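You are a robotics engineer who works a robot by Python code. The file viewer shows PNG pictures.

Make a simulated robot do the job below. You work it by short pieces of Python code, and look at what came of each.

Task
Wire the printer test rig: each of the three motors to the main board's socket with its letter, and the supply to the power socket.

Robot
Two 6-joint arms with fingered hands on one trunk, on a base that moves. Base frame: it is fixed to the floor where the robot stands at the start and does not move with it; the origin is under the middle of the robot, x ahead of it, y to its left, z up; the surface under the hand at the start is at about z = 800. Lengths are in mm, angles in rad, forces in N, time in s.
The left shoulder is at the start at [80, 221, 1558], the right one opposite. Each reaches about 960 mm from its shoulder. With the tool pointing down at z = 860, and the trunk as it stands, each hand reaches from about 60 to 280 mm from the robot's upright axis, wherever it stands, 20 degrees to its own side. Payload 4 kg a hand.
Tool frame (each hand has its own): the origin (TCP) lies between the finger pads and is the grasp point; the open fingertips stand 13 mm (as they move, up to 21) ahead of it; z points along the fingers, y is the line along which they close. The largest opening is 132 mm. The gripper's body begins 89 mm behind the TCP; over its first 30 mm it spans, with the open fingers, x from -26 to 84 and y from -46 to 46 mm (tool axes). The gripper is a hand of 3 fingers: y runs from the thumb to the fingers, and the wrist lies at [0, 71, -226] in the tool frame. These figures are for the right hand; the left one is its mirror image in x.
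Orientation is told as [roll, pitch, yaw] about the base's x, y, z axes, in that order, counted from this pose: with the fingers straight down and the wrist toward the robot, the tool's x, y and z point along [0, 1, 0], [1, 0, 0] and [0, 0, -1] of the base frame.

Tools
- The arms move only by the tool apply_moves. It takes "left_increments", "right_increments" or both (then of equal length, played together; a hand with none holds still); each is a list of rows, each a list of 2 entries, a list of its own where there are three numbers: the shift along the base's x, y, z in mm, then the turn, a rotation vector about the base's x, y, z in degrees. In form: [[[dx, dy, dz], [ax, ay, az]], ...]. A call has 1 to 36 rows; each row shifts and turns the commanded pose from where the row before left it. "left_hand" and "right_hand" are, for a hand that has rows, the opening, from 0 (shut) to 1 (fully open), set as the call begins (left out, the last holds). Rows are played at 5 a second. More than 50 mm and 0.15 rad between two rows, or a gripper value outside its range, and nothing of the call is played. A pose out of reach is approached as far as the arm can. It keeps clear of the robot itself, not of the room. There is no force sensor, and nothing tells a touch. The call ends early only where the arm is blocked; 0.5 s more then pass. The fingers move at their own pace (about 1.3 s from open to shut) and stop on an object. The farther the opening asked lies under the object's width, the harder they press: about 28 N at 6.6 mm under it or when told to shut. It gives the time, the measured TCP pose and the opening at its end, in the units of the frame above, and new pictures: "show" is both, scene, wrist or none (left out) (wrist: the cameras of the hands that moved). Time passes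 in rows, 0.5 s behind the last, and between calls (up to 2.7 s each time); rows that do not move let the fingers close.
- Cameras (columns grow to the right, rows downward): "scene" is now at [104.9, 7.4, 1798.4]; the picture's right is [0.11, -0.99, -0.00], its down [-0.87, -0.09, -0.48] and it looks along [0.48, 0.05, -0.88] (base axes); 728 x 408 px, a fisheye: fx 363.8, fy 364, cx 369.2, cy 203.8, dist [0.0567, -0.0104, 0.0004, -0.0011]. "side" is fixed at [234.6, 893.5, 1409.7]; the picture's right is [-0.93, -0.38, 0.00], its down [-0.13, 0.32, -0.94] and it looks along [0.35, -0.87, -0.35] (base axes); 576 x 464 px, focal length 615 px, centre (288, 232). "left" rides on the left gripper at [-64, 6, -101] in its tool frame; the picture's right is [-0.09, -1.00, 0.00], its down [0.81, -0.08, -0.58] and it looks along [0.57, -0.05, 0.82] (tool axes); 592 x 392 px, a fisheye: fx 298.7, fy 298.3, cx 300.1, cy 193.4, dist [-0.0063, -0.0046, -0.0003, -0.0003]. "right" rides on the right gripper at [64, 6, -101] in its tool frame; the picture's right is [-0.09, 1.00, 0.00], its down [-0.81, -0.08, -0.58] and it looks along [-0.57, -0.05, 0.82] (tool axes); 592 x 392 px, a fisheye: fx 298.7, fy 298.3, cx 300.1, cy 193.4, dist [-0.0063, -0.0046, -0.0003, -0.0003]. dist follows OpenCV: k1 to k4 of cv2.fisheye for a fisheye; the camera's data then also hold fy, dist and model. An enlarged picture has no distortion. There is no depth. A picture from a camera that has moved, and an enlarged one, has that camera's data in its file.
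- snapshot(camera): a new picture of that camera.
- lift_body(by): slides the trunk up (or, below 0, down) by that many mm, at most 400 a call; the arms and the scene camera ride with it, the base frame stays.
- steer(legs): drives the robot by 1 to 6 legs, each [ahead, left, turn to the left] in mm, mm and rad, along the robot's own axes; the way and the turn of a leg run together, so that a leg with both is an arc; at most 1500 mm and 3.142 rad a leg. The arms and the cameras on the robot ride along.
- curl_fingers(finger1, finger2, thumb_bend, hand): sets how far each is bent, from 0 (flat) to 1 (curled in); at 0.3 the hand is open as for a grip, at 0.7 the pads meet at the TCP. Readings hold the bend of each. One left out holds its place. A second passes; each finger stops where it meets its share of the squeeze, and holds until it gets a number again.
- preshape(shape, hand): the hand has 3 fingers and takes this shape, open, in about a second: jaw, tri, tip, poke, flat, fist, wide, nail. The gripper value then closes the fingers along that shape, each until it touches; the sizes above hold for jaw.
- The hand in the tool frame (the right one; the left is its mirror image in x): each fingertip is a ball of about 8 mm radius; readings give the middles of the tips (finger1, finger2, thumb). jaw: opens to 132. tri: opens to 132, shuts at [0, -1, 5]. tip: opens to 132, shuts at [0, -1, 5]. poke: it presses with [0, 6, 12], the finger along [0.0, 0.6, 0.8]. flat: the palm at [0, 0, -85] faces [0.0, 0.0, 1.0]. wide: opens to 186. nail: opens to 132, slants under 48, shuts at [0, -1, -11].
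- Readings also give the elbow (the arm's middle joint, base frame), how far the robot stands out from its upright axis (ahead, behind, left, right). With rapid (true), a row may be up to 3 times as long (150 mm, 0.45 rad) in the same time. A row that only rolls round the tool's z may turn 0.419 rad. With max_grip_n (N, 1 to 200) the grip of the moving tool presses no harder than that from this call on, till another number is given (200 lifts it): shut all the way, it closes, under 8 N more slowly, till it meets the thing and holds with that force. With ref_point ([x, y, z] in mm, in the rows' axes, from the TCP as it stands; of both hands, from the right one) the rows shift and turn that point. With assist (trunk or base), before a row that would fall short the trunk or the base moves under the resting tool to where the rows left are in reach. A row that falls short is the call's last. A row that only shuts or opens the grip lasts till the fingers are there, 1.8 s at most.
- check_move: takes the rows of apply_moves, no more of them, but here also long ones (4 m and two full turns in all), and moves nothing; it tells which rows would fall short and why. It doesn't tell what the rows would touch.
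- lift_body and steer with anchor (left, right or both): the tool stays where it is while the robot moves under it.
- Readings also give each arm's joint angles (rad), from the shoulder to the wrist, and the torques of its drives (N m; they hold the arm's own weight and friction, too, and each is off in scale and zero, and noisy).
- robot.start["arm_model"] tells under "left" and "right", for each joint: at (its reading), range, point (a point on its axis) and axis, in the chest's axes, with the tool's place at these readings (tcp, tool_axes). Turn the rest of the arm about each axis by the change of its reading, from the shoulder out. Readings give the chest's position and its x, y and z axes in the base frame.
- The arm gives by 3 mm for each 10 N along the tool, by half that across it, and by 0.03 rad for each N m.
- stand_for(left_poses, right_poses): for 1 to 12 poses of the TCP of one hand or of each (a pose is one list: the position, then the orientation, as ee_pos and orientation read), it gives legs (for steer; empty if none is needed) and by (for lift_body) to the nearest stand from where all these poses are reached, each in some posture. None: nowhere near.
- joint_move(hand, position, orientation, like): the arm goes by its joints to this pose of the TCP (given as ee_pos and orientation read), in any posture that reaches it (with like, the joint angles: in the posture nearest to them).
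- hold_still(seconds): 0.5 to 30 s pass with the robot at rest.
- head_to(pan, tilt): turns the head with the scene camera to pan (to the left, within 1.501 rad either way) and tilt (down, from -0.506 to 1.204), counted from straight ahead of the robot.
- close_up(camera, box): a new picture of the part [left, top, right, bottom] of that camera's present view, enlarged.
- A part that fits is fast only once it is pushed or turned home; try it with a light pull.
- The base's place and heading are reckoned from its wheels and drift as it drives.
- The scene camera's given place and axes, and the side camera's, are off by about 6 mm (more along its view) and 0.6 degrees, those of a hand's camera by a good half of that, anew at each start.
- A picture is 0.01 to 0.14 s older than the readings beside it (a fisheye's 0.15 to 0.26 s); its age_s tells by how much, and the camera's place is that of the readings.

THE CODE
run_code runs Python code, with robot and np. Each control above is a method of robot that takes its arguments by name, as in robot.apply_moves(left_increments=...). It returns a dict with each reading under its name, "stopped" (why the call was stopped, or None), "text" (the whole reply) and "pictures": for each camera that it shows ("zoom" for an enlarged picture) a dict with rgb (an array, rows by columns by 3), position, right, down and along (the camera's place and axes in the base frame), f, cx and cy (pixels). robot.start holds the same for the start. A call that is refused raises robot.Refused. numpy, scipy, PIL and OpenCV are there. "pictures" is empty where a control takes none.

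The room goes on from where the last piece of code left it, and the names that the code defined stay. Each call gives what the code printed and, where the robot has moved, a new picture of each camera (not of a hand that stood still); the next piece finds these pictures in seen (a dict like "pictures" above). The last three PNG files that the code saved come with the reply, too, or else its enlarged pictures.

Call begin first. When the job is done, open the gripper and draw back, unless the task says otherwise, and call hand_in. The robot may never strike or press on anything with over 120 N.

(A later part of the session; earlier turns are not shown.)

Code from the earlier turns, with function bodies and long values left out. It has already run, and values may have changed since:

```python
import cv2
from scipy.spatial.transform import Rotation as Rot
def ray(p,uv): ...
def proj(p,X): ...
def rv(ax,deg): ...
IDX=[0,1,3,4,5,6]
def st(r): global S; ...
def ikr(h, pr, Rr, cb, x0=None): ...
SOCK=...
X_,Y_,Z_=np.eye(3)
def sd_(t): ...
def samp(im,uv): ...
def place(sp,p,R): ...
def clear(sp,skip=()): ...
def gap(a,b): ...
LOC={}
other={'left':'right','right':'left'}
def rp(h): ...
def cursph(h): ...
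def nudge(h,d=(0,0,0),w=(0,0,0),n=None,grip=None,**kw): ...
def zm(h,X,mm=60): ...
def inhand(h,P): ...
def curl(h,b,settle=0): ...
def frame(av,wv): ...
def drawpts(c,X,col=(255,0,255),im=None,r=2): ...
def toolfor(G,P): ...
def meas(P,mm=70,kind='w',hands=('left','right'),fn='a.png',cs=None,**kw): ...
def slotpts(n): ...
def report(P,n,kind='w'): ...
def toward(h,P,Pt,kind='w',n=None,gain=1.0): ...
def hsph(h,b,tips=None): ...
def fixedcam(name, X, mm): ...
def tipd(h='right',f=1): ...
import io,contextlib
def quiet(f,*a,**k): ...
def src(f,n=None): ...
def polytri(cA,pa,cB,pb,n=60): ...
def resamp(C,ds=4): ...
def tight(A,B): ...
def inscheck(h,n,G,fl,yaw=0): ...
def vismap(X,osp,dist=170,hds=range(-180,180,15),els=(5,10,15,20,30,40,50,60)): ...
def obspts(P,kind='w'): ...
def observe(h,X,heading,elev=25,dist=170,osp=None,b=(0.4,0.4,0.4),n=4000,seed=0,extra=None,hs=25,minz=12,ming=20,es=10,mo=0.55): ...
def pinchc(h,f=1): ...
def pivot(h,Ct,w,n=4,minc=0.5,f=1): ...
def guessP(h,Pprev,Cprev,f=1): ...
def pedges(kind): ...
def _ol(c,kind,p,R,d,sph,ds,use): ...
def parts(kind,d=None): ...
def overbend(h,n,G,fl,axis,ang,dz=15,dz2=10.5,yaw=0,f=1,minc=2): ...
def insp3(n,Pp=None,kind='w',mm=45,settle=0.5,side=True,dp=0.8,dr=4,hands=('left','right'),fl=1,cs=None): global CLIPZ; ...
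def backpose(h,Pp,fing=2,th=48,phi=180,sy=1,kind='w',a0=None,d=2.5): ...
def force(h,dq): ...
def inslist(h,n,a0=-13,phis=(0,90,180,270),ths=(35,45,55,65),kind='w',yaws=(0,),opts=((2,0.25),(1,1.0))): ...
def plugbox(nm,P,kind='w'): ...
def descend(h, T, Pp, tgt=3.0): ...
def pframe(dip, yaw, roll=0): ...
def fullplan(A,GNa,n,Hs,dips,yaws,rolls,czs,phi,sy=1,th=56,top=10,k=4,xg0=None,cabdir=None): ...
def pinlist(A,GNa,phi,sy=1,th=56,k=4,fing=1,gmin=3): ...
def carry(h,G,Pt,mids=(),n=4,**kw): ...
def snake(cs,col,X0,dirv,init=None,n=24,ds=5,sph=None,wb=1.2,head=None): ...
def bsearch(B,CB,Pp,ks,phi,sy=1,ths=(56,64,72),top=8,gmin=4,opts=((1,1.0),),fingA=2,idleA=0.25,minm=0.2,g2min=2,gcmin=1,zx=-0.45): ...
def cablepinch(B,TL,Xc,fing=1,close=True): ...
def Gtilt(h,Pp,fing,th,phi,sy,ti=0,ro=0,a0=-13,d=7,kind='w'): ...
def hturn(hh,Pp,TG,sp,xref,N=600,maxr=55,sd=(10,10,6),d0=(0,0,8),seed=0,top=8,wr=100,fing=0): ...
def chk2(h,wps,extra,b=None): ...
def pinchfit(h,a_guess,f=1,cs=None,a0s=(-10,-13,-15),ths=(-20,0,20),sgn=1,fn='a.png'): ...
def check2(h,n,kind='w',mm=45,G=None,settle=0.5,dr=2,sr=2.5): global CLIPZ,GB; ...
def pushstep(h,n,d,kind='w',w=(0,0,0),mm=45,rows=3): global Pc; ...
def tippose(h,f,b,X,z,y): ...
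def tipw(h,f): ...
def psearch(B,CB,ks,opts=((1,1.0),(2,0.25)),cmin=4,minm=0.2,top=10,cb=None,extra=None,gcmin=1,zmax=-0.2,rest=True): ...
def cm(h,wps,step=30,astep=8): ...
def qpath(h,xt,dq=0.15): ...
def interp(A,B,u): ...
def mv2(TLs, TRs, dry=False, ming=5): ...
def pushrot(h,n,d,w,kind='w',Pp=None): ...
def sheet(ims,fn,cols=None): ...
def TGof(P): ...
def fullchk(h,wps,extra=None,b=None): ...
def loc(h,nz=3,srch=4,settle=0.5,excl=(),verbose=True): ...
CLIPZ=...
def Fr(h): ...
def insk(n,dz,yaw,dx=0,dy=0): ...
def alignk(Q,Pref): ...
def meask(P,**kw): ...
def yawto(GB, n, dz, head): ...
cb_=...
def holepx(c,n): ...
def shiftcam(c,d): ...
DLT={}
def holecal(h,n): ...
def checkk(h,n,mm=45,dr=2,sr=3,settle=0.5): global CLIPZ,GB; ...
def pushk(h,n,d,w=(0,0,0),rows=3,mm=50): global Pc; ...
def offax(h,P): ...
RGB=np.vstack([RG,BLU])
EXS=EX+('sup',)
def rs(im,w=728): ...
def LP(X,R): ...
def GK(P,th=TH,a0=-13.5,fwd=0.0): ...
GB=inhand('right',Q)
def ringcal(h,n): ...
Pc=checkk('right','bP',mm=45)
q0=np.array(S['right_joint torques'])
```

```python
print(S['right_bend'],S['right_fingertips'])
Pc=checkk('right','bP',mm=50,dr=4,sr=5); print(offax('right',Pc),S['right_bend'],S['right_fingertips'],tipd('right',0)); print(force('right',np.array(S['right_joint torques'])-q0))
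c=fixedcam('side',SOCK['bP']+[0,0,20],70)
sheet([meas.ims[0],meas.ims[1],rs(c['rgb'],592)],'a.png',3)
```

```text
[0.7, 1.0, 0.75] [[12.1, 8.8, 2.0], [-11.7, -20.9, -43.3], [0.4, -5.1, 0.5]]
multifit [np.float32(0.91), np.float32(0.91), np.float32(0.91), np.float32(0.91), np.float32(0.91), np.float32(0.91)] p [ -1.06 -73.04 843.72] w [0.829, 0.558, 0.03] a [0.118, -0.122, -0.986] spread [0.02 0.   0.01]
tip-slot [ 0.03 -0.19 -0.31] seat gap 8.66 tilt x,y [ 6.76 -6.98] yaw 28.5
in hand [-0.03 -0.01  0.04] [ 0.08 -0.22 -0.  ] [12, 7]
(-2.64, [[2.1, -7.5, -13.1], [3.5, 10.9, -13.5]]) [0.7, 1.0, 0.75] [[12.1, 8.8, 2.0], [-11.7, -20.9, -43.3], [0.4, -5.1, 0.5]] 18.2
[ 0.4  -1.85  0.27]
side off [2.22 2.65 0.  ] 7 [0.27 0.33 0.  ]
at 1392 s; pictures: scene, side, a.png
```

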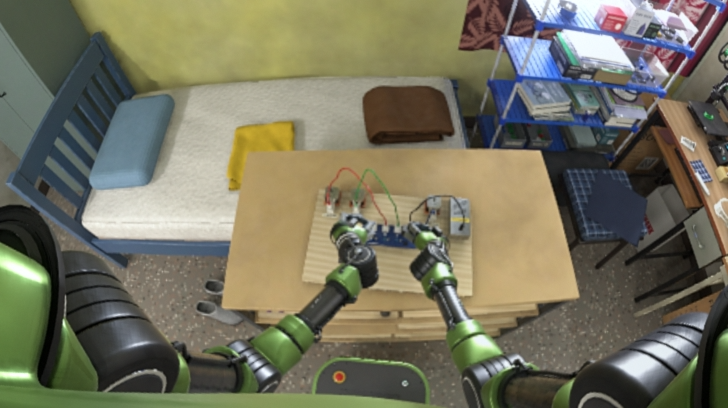

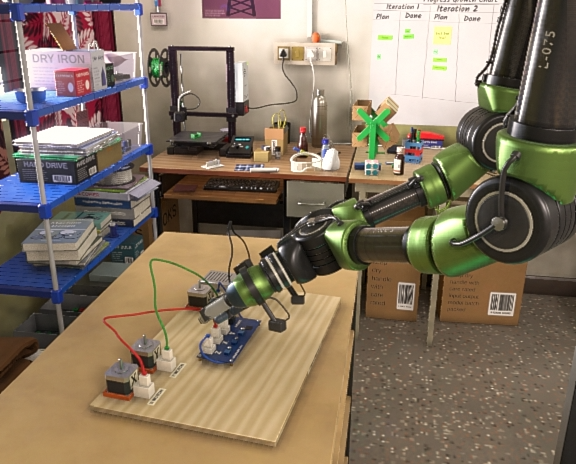

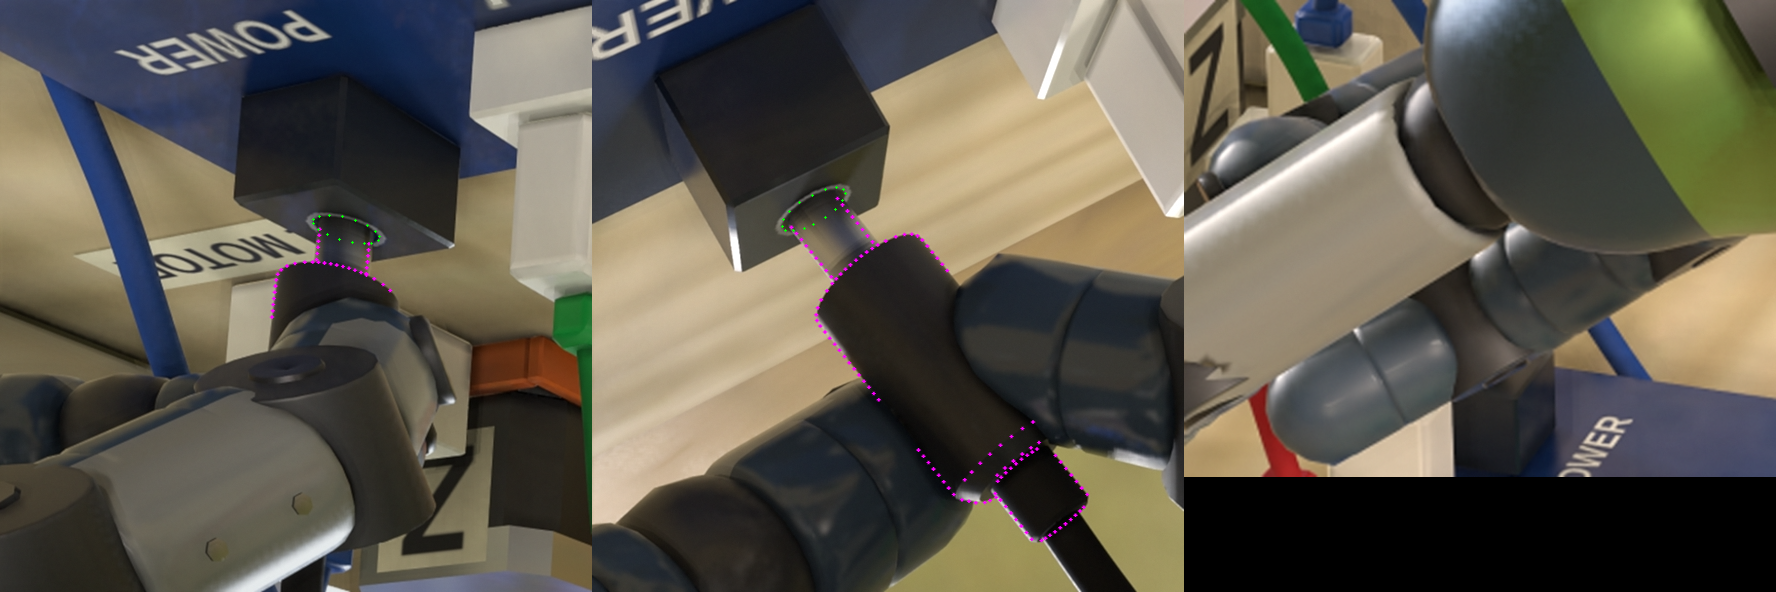

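```python
print(rp('right')[0])
pushk('right','bP',(0,0,4.0)); print(offax('right',Pc),S['right_bend'],rp('right')[0])
```

```text
[  4.03 -74.96 861.4 ]
multifit [np.float32(0.92), np.float32(0.91), np.float32(0.91), np.float32(0.91), np.float32(0.91), np.float32(0.91)] p [ -0.51 -73.41 847.59] w [0.832, 0.551, 0.056] a [0.154, -0.132, -0.979] spread [0.04 0.08 0.05]
tip-slot [ 0.89 -0.65  3.61] seat gap 12.53 tilt x,y [ 8.8  -7.55] yaw 28.8
in hand [0.74 0.41 0.25] [-1.32  1.51 -0.02] [12, 6]
F [ 0.08 -0.26 -0.25] [12.1, 8.8, 2.0] [0.4, -5.1, 0.5] 18.2
(-2.27, [[1.7, -7.6, -13.5], [3.1, 10.8, -13.4]]) [0.7, 1.0, 0.75] [  3.68 -75.24 865.43]
at 1393 s; pictures: scene, right, side, a.png
```

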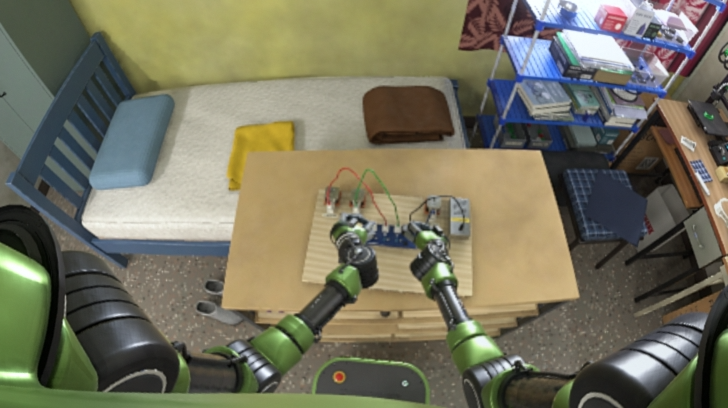

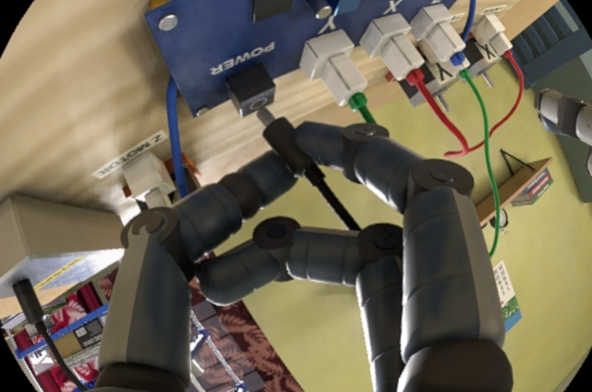

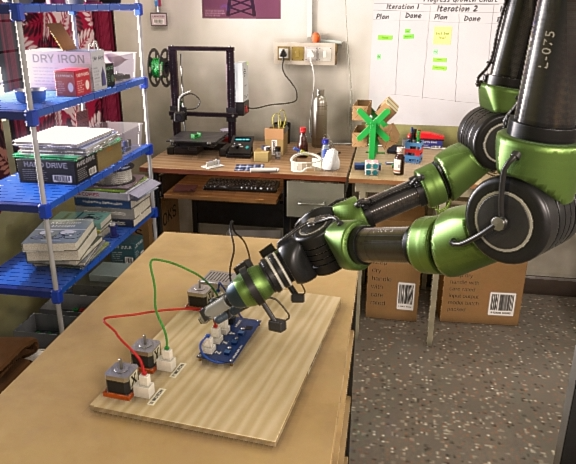

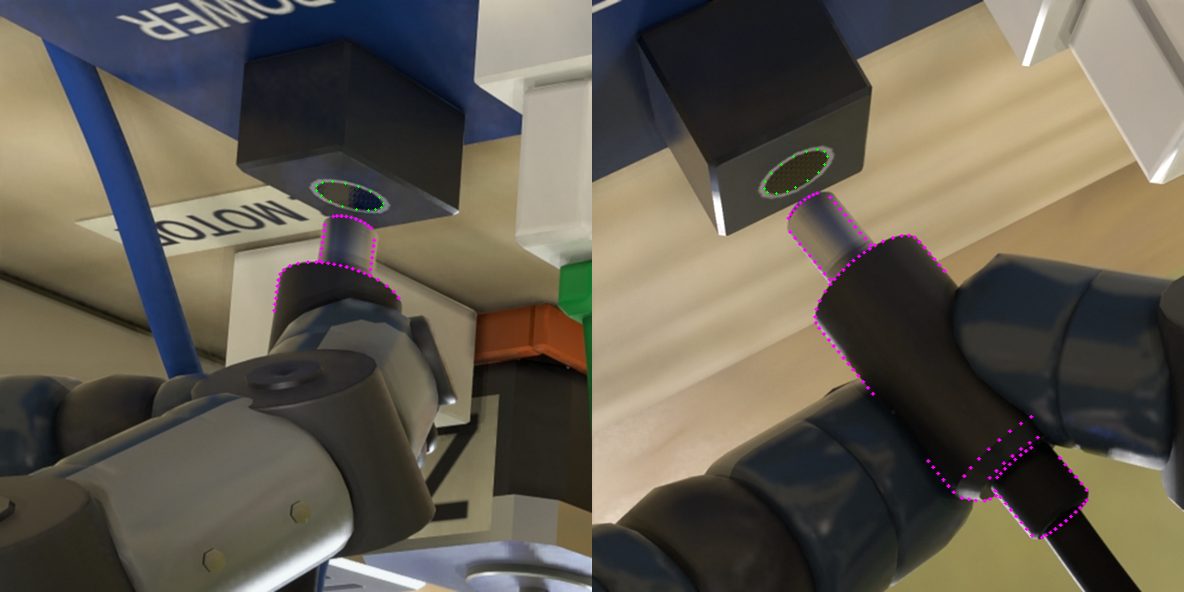

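```python
spR=hsph('right',S['right_bend'],S['right_fingertips'])
Rup=Rot.align_vectors([-Z_],[Pc[1][:,2]])[0].as_matrix()@Pc[1]
for dy in (0,-5,-10):
    T=toolfor(GB,(SOCK['bP'],rv(Z_,dy)@Rup)); q=place(spR,*T); qo=place(hsph('right',[0.635,1,0.64]),*T)
    print(dy,clear(q,skip=('bP',)),clear(q),round(gap(q,RGB),1),'open',clear(qo,skip=('bP',)),round(gap(qo,RGB),1),ikr('right',*T,cb_(),np.array(S['right_joint angles'])[IDX]),round(gap(q,cursph('left')),1))
src(nudge); src(curl)
```

```text
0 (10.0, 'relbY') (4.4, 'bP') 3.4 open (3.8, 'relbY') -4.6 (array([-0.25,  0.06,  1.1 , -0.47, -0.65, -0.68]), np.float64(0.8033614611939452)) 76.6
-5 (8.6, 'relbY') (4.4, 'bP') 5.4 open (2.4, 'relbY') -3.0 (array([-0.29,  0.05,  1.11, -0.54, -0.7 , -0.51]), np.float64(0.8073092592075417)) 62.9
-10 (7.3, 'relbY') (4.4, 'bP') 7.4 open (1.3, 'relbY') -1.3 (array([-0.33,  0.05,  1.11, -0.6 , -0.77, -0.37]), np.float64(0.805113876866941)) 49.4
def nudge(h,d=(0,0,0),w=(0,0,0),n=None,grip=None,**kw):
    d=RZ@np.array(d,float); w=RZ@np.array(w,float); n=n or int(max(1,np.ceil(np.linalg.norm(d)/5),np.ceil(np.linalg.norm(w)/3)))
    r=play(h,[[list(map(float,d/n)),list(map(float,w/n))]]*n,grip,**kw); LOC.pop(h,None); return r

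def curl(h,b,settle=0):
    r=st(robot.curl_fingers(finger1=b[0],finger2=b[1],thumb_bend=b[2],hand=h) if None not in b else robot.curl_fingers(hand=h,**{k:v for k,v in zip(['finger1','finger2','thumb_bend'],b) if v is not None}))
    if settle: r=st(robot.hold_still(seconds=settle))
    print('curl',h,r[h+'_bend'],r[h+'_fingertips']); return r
at 1393 s; pictures: none, as the robot has not moved
```

```python
Pt=(SOCK['bP']+[0,0,12.5],rv(Z_,-6)@Rup)
T=toolfor(GB,Pt); p,R=rp('right'); d=T[0]-p; w=Rot.from_matrix(T[1]@R.T).as_rotvec(degrees=True); print(d,w)
nudge('right',d,w,n=6)
Pc=checkk('right','bP',mm=45,dr=3,sr=4); print(offax('right',Pc),S['right_bend'],tipd('right',0))
```

```text
[ 2.71 -3.53 -1.28] [ 8.05  8.45 -5.98]
multifit [np.float32(0.91), np.float32(0.91), np.float32(0.91), np.float32(0.91), np.float32(0.91), np.float32(0.91)] p [  0.02 -73.91 848.23] w [0.887, 0.463, 0.003] a [0.001, 0.005, -1.0] spread [0.03 0.02 0.02]
tip-slot [0.05 0.09 4.06] seat gap 13.16 tilt x,y [0.09 0.26] yaw 22.3
in hand [-0.   -0.05  0.07] [0.11 0.07 0.  ] [12, 8]
(-2.28, [[1.7, -7.6, -13.5], [3.1, 10.8, -13.5]]) [0.7, 1.0, 0.75] 18.2
at 1395 s; pictures: scene, right, side, a.png
```

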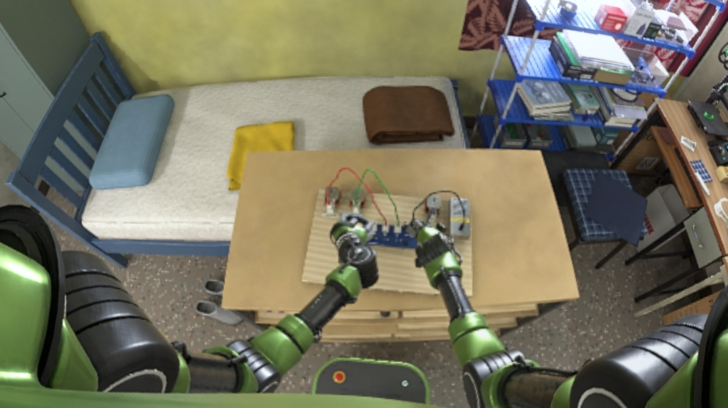

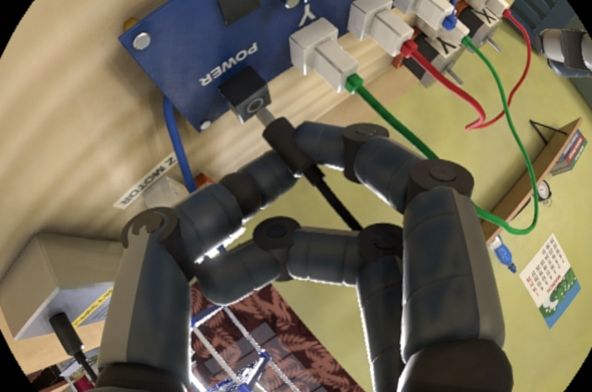

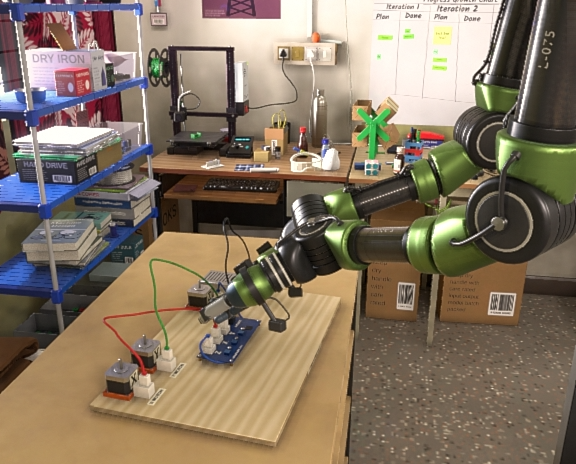

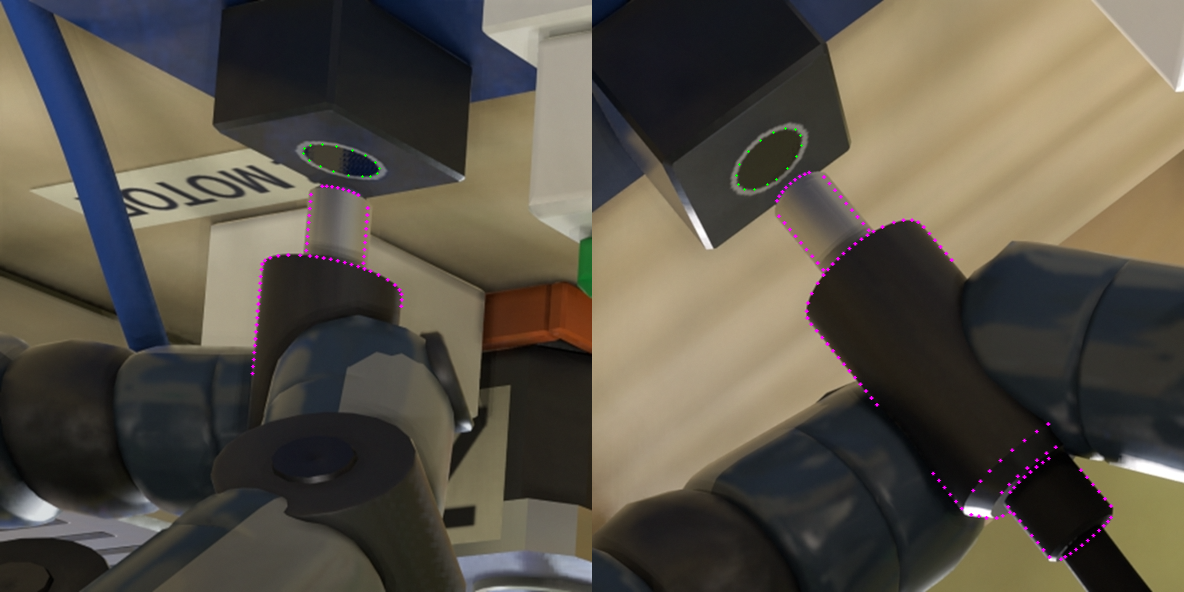

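```python
pushk('right','bP',(0,0,-3.0)); q0=np.array(S['right_joint torques']); print(offax('right',Pc))
tip=Pc[0]+9.1*Pc[1][:,2]-SOCK['bP']
if np.linalg.norm(tip[:2])<0.6:
    pushk('right','bP',(-tip[0],-tip[1],-3.5)); print(offax('right',Pc))
```

```text
multifit [np.float32(0.92), np.float32(0.92), np.float32(0.92), np.float32(0.91), np.float32(0.91), np.float32(0.91)] p [  0.01 -73.1  844.71] w [0.895, 0.446, -0.009] a [-0.011, 0.003, -1.0] spread [0.07 0.04 0.05]
tip-slot [-0.08  0.89  0.55] seat gap 9.65 tilt x,y [-0.66  0.19] yaw 22.3
in hand [0.04 0.04 0.07] [ 0.18 -0.84 -0.  ] [12, 8]
F [ 0.12 -0.52  0.88] [12.1, 8.8, 2.0] [0.4, -5.1, 0.5] 18.2
(-2.05, [[1.5, -7.7, -13.6], [2.9, 10.7, -13.6]])
at 1397 s; pictures: scene, right, side, a.png
```

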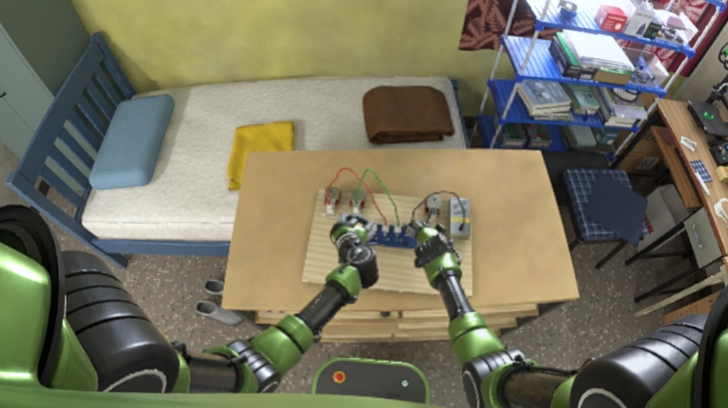

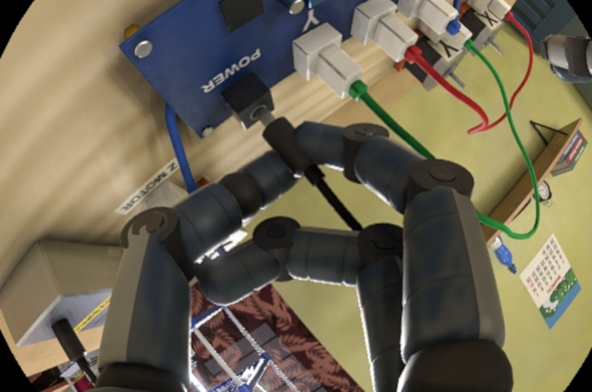

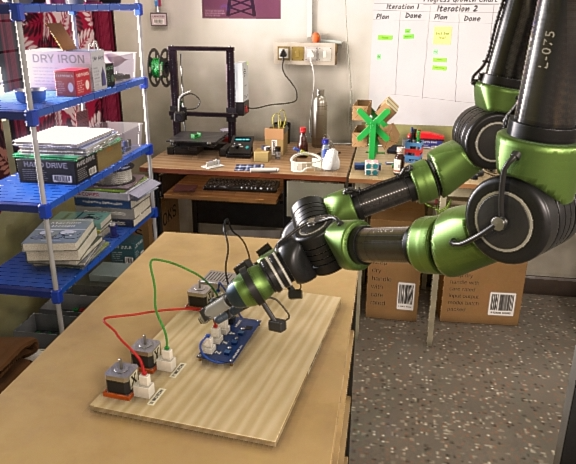

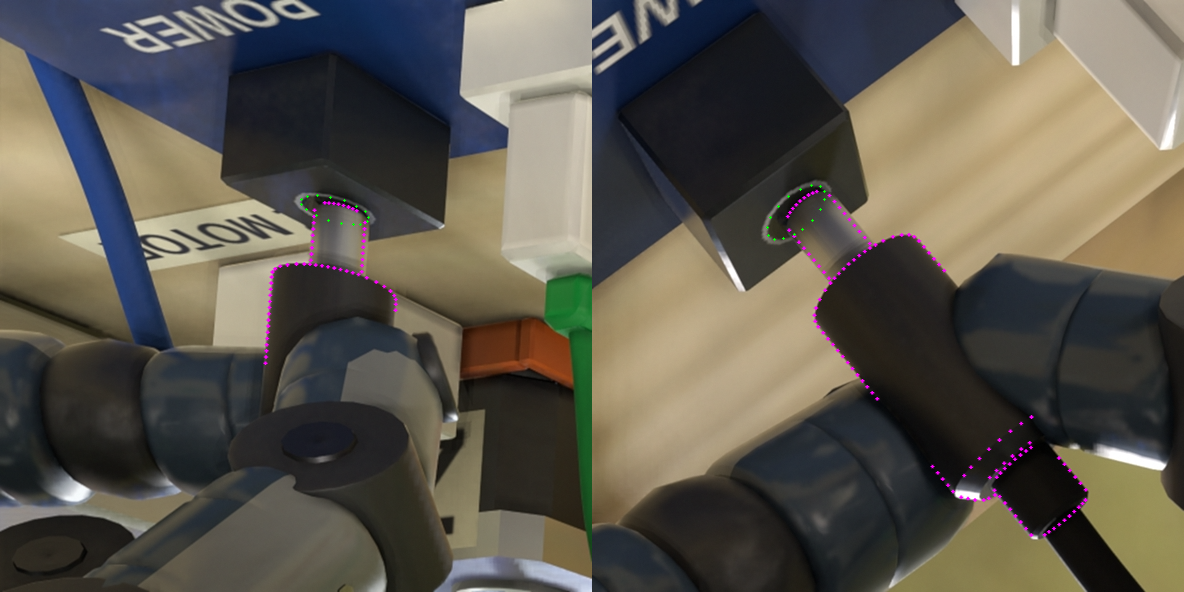

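```python
pushk('right','bP',(0.1,-0.85,0),rows=2); print(offax('right',Pc))
tip=Pc[0]+9.1*Pc[1][:,2]-SOCK['bP']
if np.linalg.norm(tip[:2])<0.45:
    q0=np.array(S['right_joint torques']); pushk('right','bP',(-tip[0],-tip[1],-3.0)); print(offax('right',Pc))
```

```text
multifit [np.float32(0.92), np.float32(0.92), np.float32(0.92), np.float32(0.92), np.float32(0.92), np.float32(0.92)] p [  0.   -74.25 844.96] w [0.929, 0.369, -0.012] a [-0.013, 0.001, -1.0] spread [0.04 0.02 0.02]
tip-slot [-0.11 -0.28  0.8 ] seat gap 9.89 tilt x,y [-0.76  0.04] yaw 22.4
in hand [-0.01  0.02  0.  ] [-0.04 -0.03  0.  ] [12, 7]
F [ 1.27  0.57 -2.03] [12.1, 8.8, 2.0] [0.4, -5.1, 0.5] 18.2
(-2.05, [[1.5, -7.7, -13.6], [2.9, 10.7, -13.6]])
multifit [np.float32(0.92), np.float32(0.92), np.float32(0.92), np.float32(0.92), np.float32(0.92), np.float32(0.91)] p [ -0.14 -74.09 843.01] w [0.885, 0.465, 0.001] a [-0.0, 0.003, -1.0] spread [0.03 0.02 0.03]
tip-slot [-0.14 -0.11 -1.15] seat gap 7.95 tilt x,y [-0.03  0.16] yaw 22.3
in hand [ 0.07 -0.19 -0.34] [-0.18  0.63 -0.  ] [12, 8]
F [ 0.63 -0.13 -2.06] [12.1, 8.8, 2.0] [0.4, -5.1, 0.5] 18.2
(-2.11, [[1.6, -7.4, -13.3], [2.9, 10.9, -13.2]])
at 1399 s; pictures: scene, side, a.png
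```

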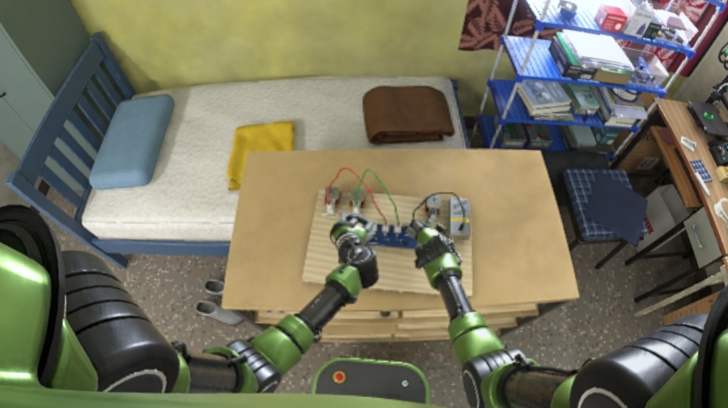

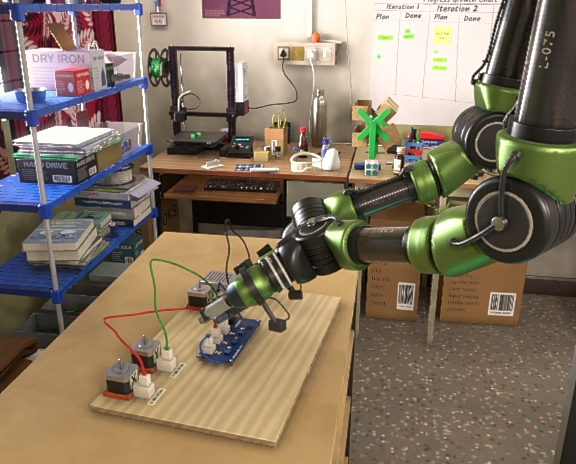

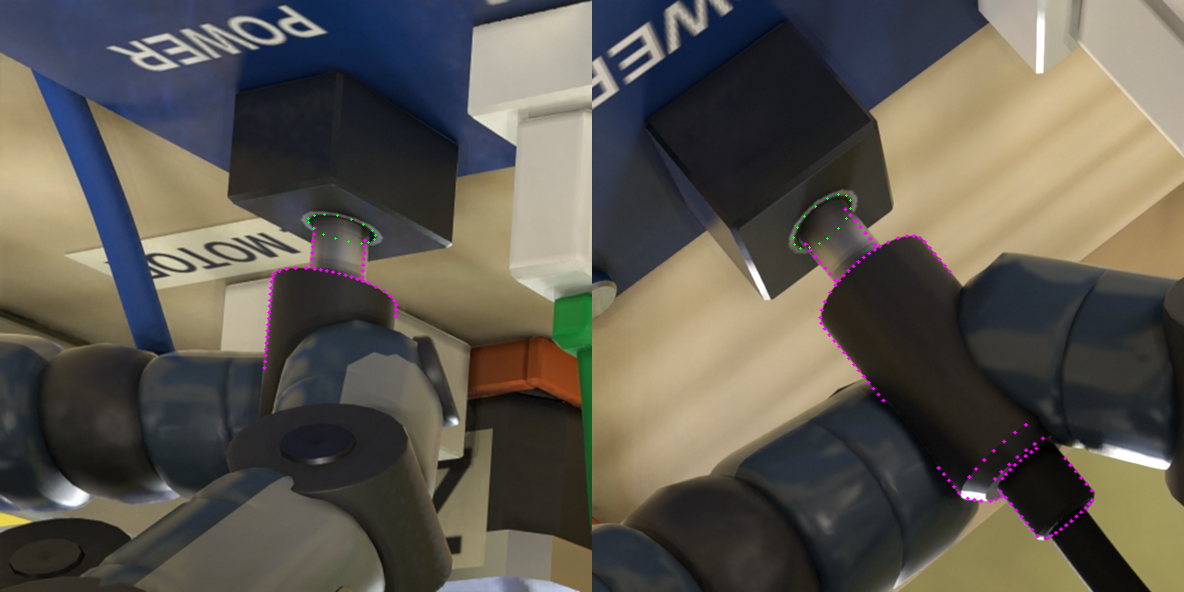

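```python
pushk('right','bP',(0.0,0.0,-3.0)); print(offax('right',Pc))
```

```text
multifit [np.float32(0.92), np.float32(0.92), np.float32(0.92), np.float32(0.92), np.float32(0.92), np.float32(0.92)] p [ -0.1  -73.57 841.44] w [0.962, 0.274, -0.005] a [0.006, -0.042, -0.999] spread [0.03 0.   0.  ]
tip-slot [-0.03  0.01 -2.72] seat gap 6.37 tilt x,y [ 0.37 -2.38] yaw 22.2
in hand [-0.26 -0.38 -0.96] [-2.6  -0.62  0.01] [12, 7]
F [ 0.67 -0.49 -3.59] [12.4, 10.3, 3.5] [-0.1, -4.3, 1.4] 19.3
(-3.59, [[3.3, -7.9, -12.7], [4.0, 11.1, -11.7]])
at 1401 s; pictures: scene, side, a.png
```

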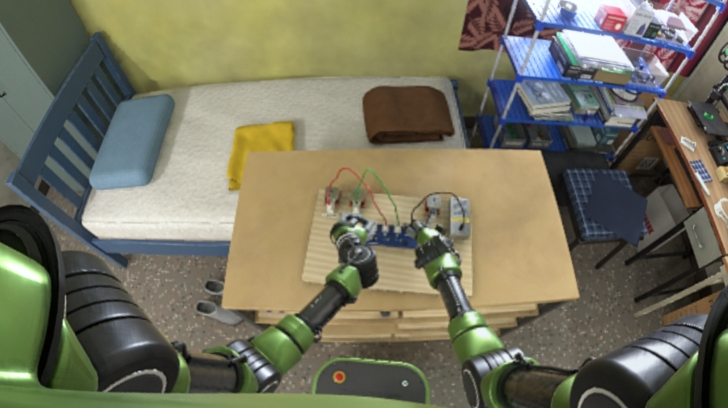

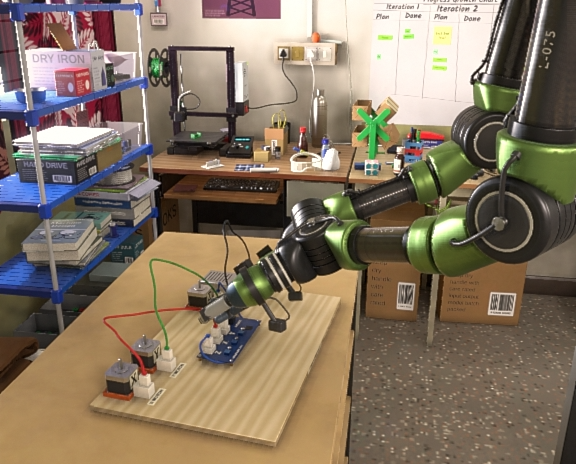

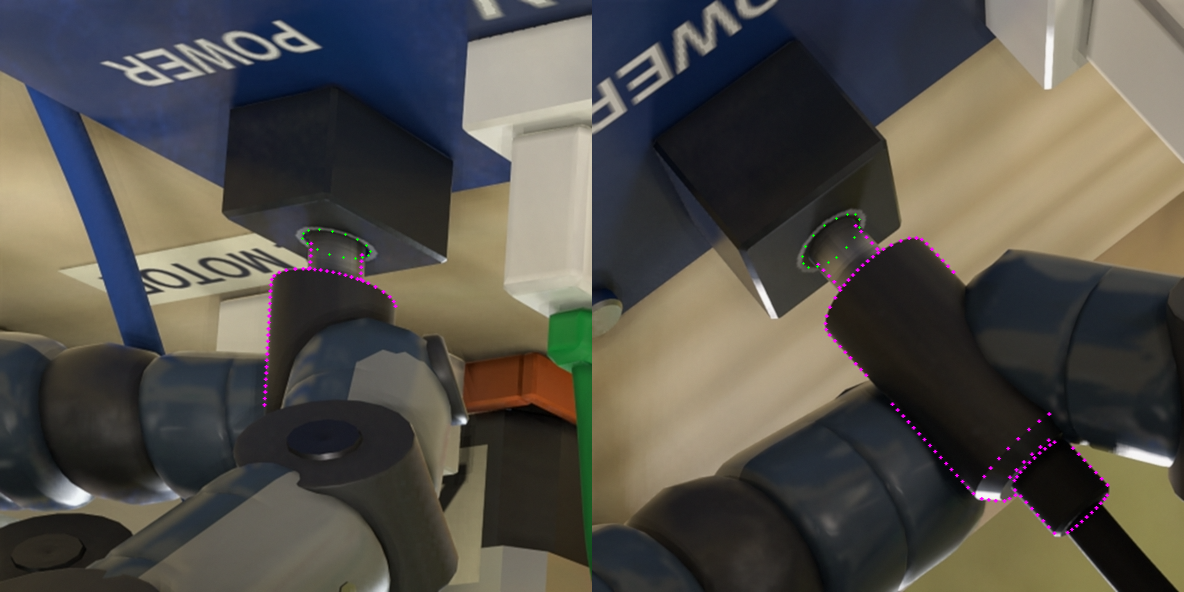

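```python
pushk('right','bP',(-0.2,-1.5,-3.0)); print(offax('right',Pc))
```

```text
multifit [np.float32(0.9), np.float32(0.9), np.float32(0.9), np.float32(0.9), np.float32(0.9), np.float32(0.9)] p [ -0.68 -73.2  840.41] w [0.949, 0.315, 0.008] a [0.038, -0.087, -0.995] spread [0.01 0.01 0.01]
tip-slot [-0.32 -0.04 -3.71] seat gap 5.34 tilt x,y [ 2.16 -5.  ] yaw 22.5
in hand [ 0.65 -0.5  -0.8 ] [-3.15  0.58 -0.02] [12, 5]
F [-0.3  -2.07 -4.27] [12.0, 12.7, 2.9] [-0.1, -2.0, 0.7] 19.2
(-3.19, [[2.9, -8.3, -14.1], [3.5, 10.7, -12.1]])
at 1402 s; pictures: scene, side, a.png
```

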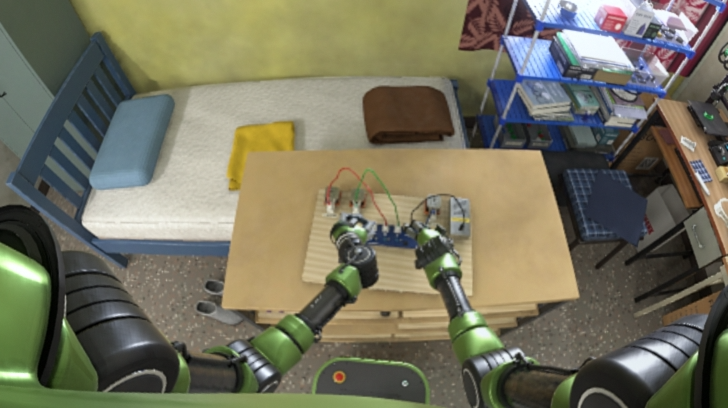

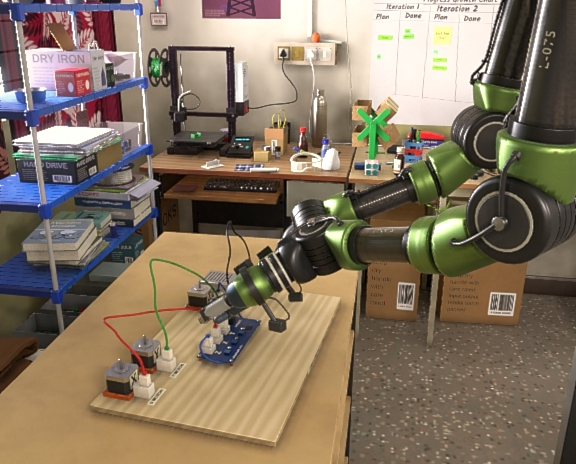

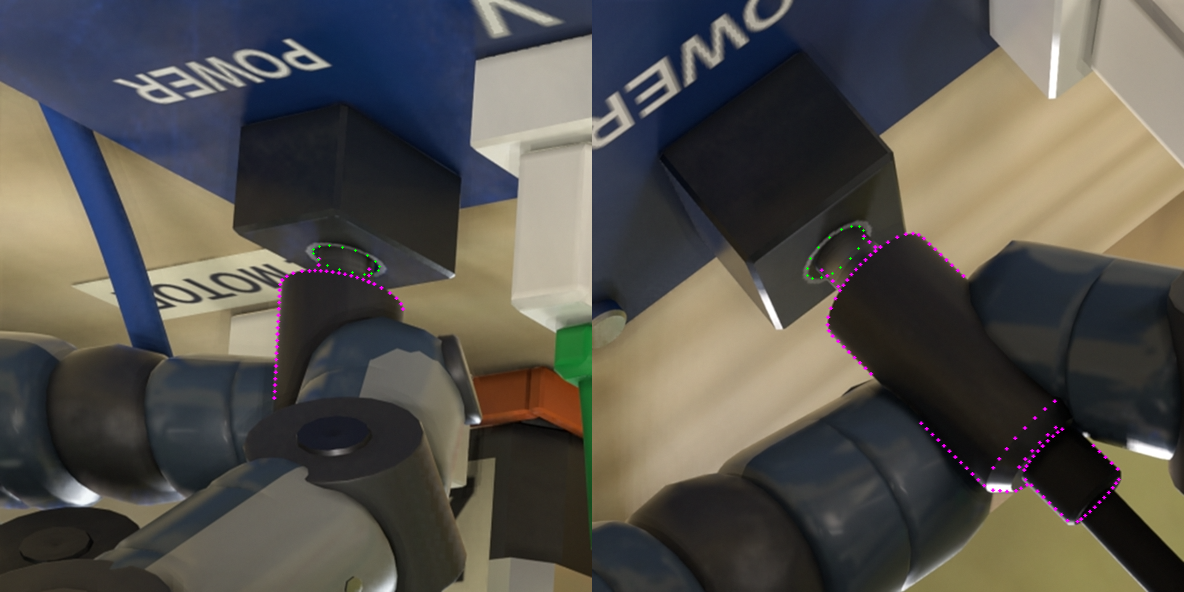

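```python
pushk('right','bP',(0.9,-3.6,-2.0),rows=4); print(offax('right',Pc))
```

```text
multifit [np.float32(0.85), np.float32(0.85), np.float32(0.84), np.float32(0.62), np.float32(0.62), np.float32(0.62)] p [ -2.78 -75.25 838.97] w [0.927, 0.341, -0.155] a [-0.214, 0.144, -0.966] spread [1.09 0.6  0.14]
tip-slot [-4.72  0.01 -4.89] seat gap 3.91 tilt x,y [-12.26   8.23] yaw 24.2
in hand [-4.91 -0.01 -0.26] [17.86 -8.57 -1.35] [12, 5]
F [-1.34 -9.93 -6.59] [12.4, 6.8, 2.5] [-0.3, -11.9, 5.0] 22.7
(-5.55, [[4.6, -7.0, -9.4], [7.9, 15.1, -9.4]])
at 1404 s; pictures: scene, right, side, a.png
```

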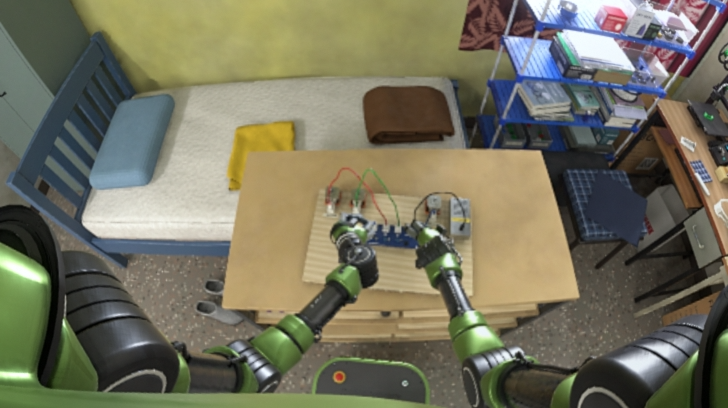

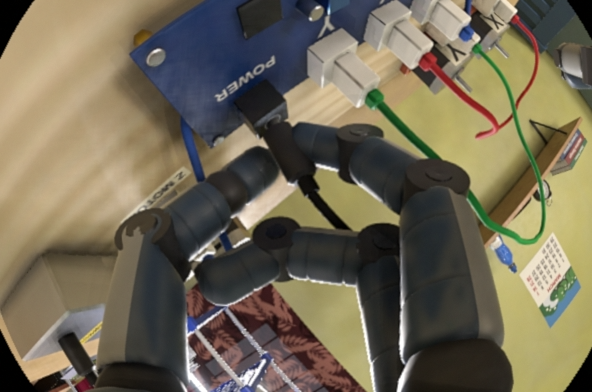

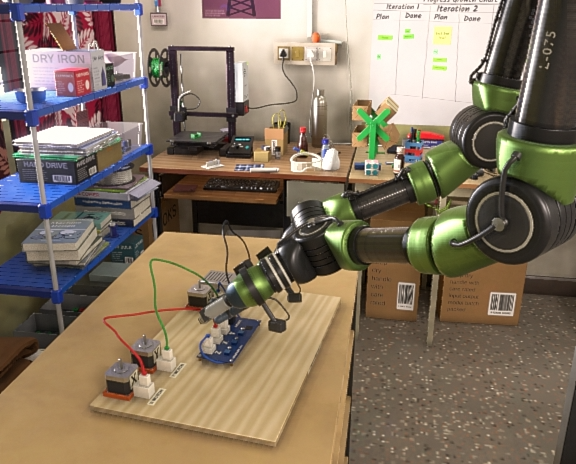

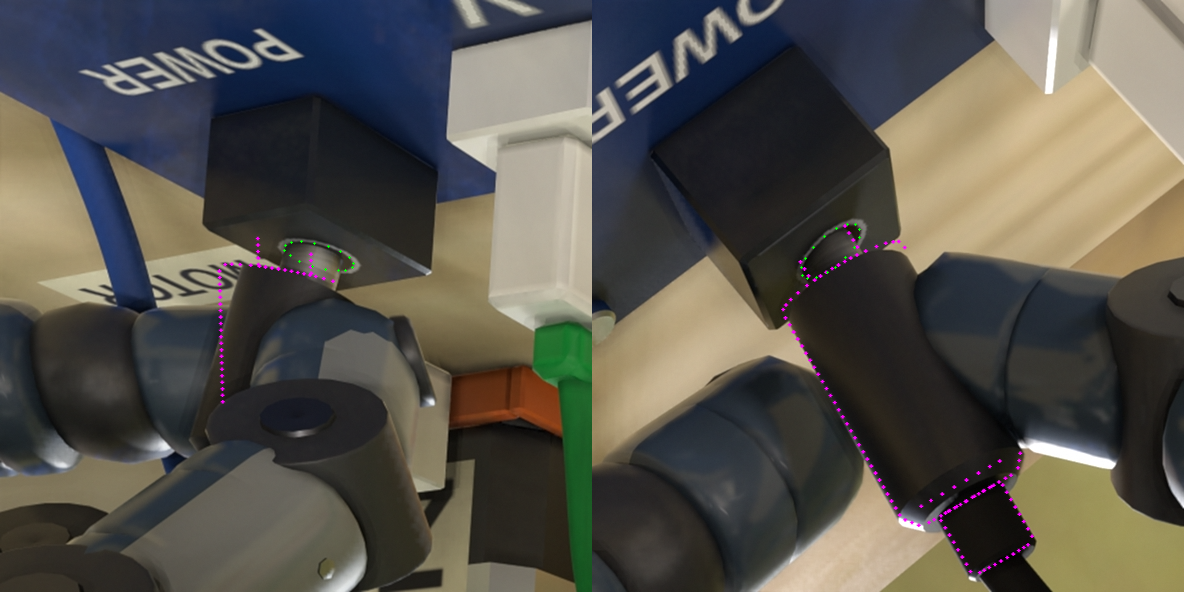

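```python
def refit(h,n,gaps=(4.5,),tilts=((0,0),),mm=50):
    global CLIPZ,GB
    ex=EXS+(n,); loc(h,verbose=False,settle=0.5,excl=ex); loc(other[h],settle=0,verbose=False,excl=ex)
    for k in LOC: LOC[k]['off']=LOC[k]['off']+DLT[k]; LOC[k]['p']=LOC[k]['p']+DLT[k]; LOC[k]['c']=shiftcam(LOC[k]['c'],DLT[k])
    cs=[zm(k,SOCK[n]+[0,0,12],mm) for k in('left','right')]; CLIPZ=SOCK[n][2]; res=[]
    try:
        for g in gaps:
            for tx,ty in tilts:
                a=np.array([sd_(tx),sd_(ty),-1.]); a/=np.linalg.norm(a); P0=(SOCK[n]-a*g,frame(a,Pc[1][:,0])); buf=io.StringIO()
                with contextlib.redirect_stdout(buf): Q=meask(P0,cs=cs,dp=0.5,dr=4,keep=2,fn=None,sp=0.9,sr=6)
                res.append((float(buf.getvalue().split('np.float32(')[1].split(')')[0]),Q,meas.ims))
    finally: CLIPZ=0
    res.sort(key=lambda r:-r[0]); print([r[0] for r in res]); Q=res[0][1]
    sheet([drawpts(c,slotpts(n)[::2],(0,255,0),im,1) for c,im in zip(cs,res[0][2])],'a.png'); report(Q,n,'k'); GB=inhand(h,Q); return Q
Pc=refit('right','bP',tilts=((8,14),(3,12),(12,18)))
print(offax('right',Pc),S['right_bend'],S['right_fingertips'],force('right',np.array(S['right_joint torques'])-q0))
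```

```text
[0.9, 0.9, 0.9]
tip-slot [ 0.05  0.4  -4.4 ] seat gap 4.53 tilt x,y [ 3.55 10.43] yaw 21.5
(-5.88, [[4.8, -7.0, -7.8], [8.4, 14.2, -5.5]]) [0.71, 1.0, 0.7] [[12.4, 6.8, 2.5], [-12.6, -21.9, -43.8], [0.2, -11.0, 5.5]] [ 0.32 -9.37 -8.39]
at 1405 s; pictures: scene, side, a.png
```

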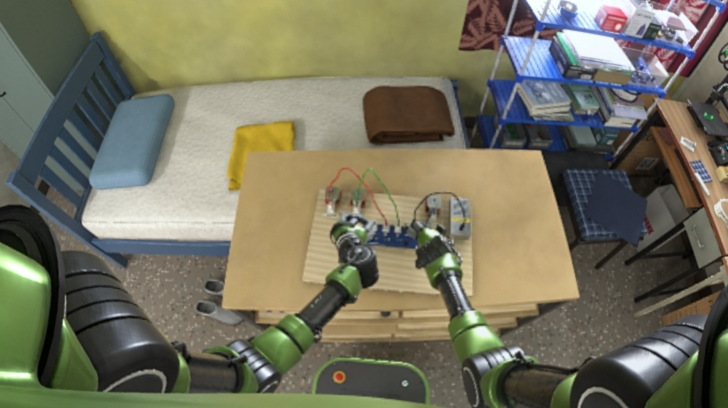

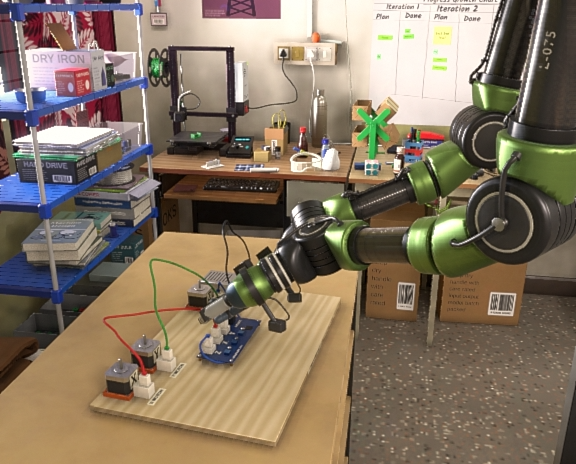

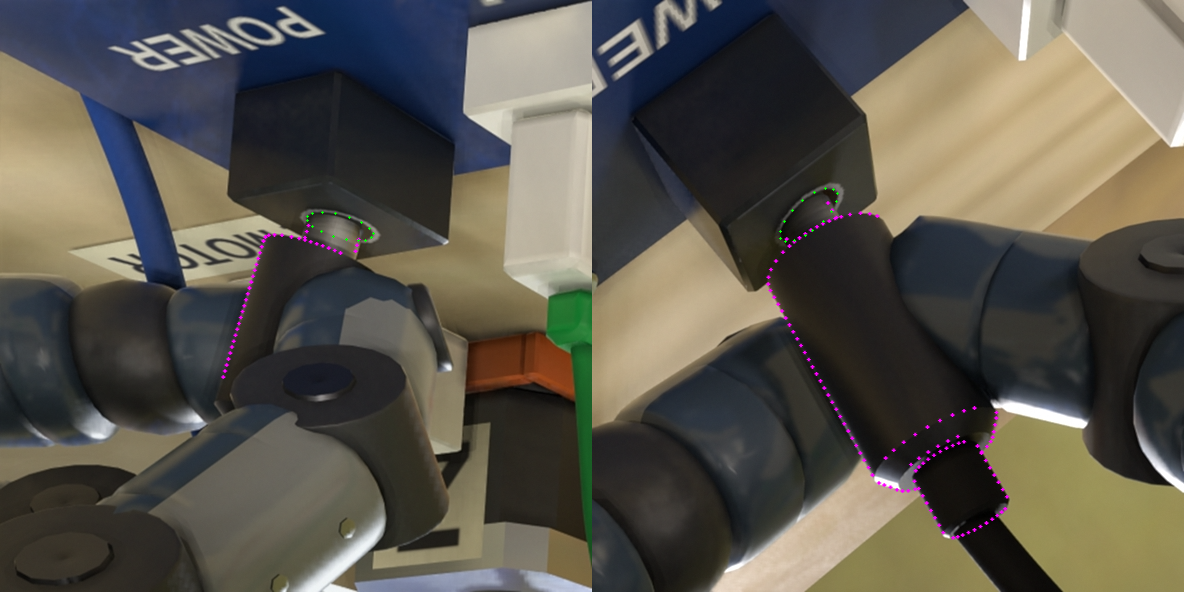

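```python
curl('right',[0.665,None,0.68],0.6)
Pc=refit('right','bP',tilts=((0,0),(3,8)))
print(offax('right',Pc),S['right_bend'],S['right_fingertips'],force('right',np.array(S['right_joint torques'])-q0))
```

```text
curl right [0.64, 1.0, 0.68] [[11.7, 18.0, 3.3], [-12.6, -21.9, -43.8], [0.2, -11.5, 3.8]]
[0.92, 0.92]
tip-slot [-0.82  0.14 -4.  ] seat gap 5.03 tilt x,y [1.38 7.38] yaw 21.0
(-6.1, [[7.0, -8.2, -4.2], [4.0, 19.3, -2.2]]) [0.65, 1.0, 0.68] [[12.6, 13.3, 7.3], [-12.6, -21.9, -43.8], [0.2, -11.5, 3.8]] [ 3.23 -3.09 -4.87]
at 1408 s; pictures: scene, right, side, a.png
```

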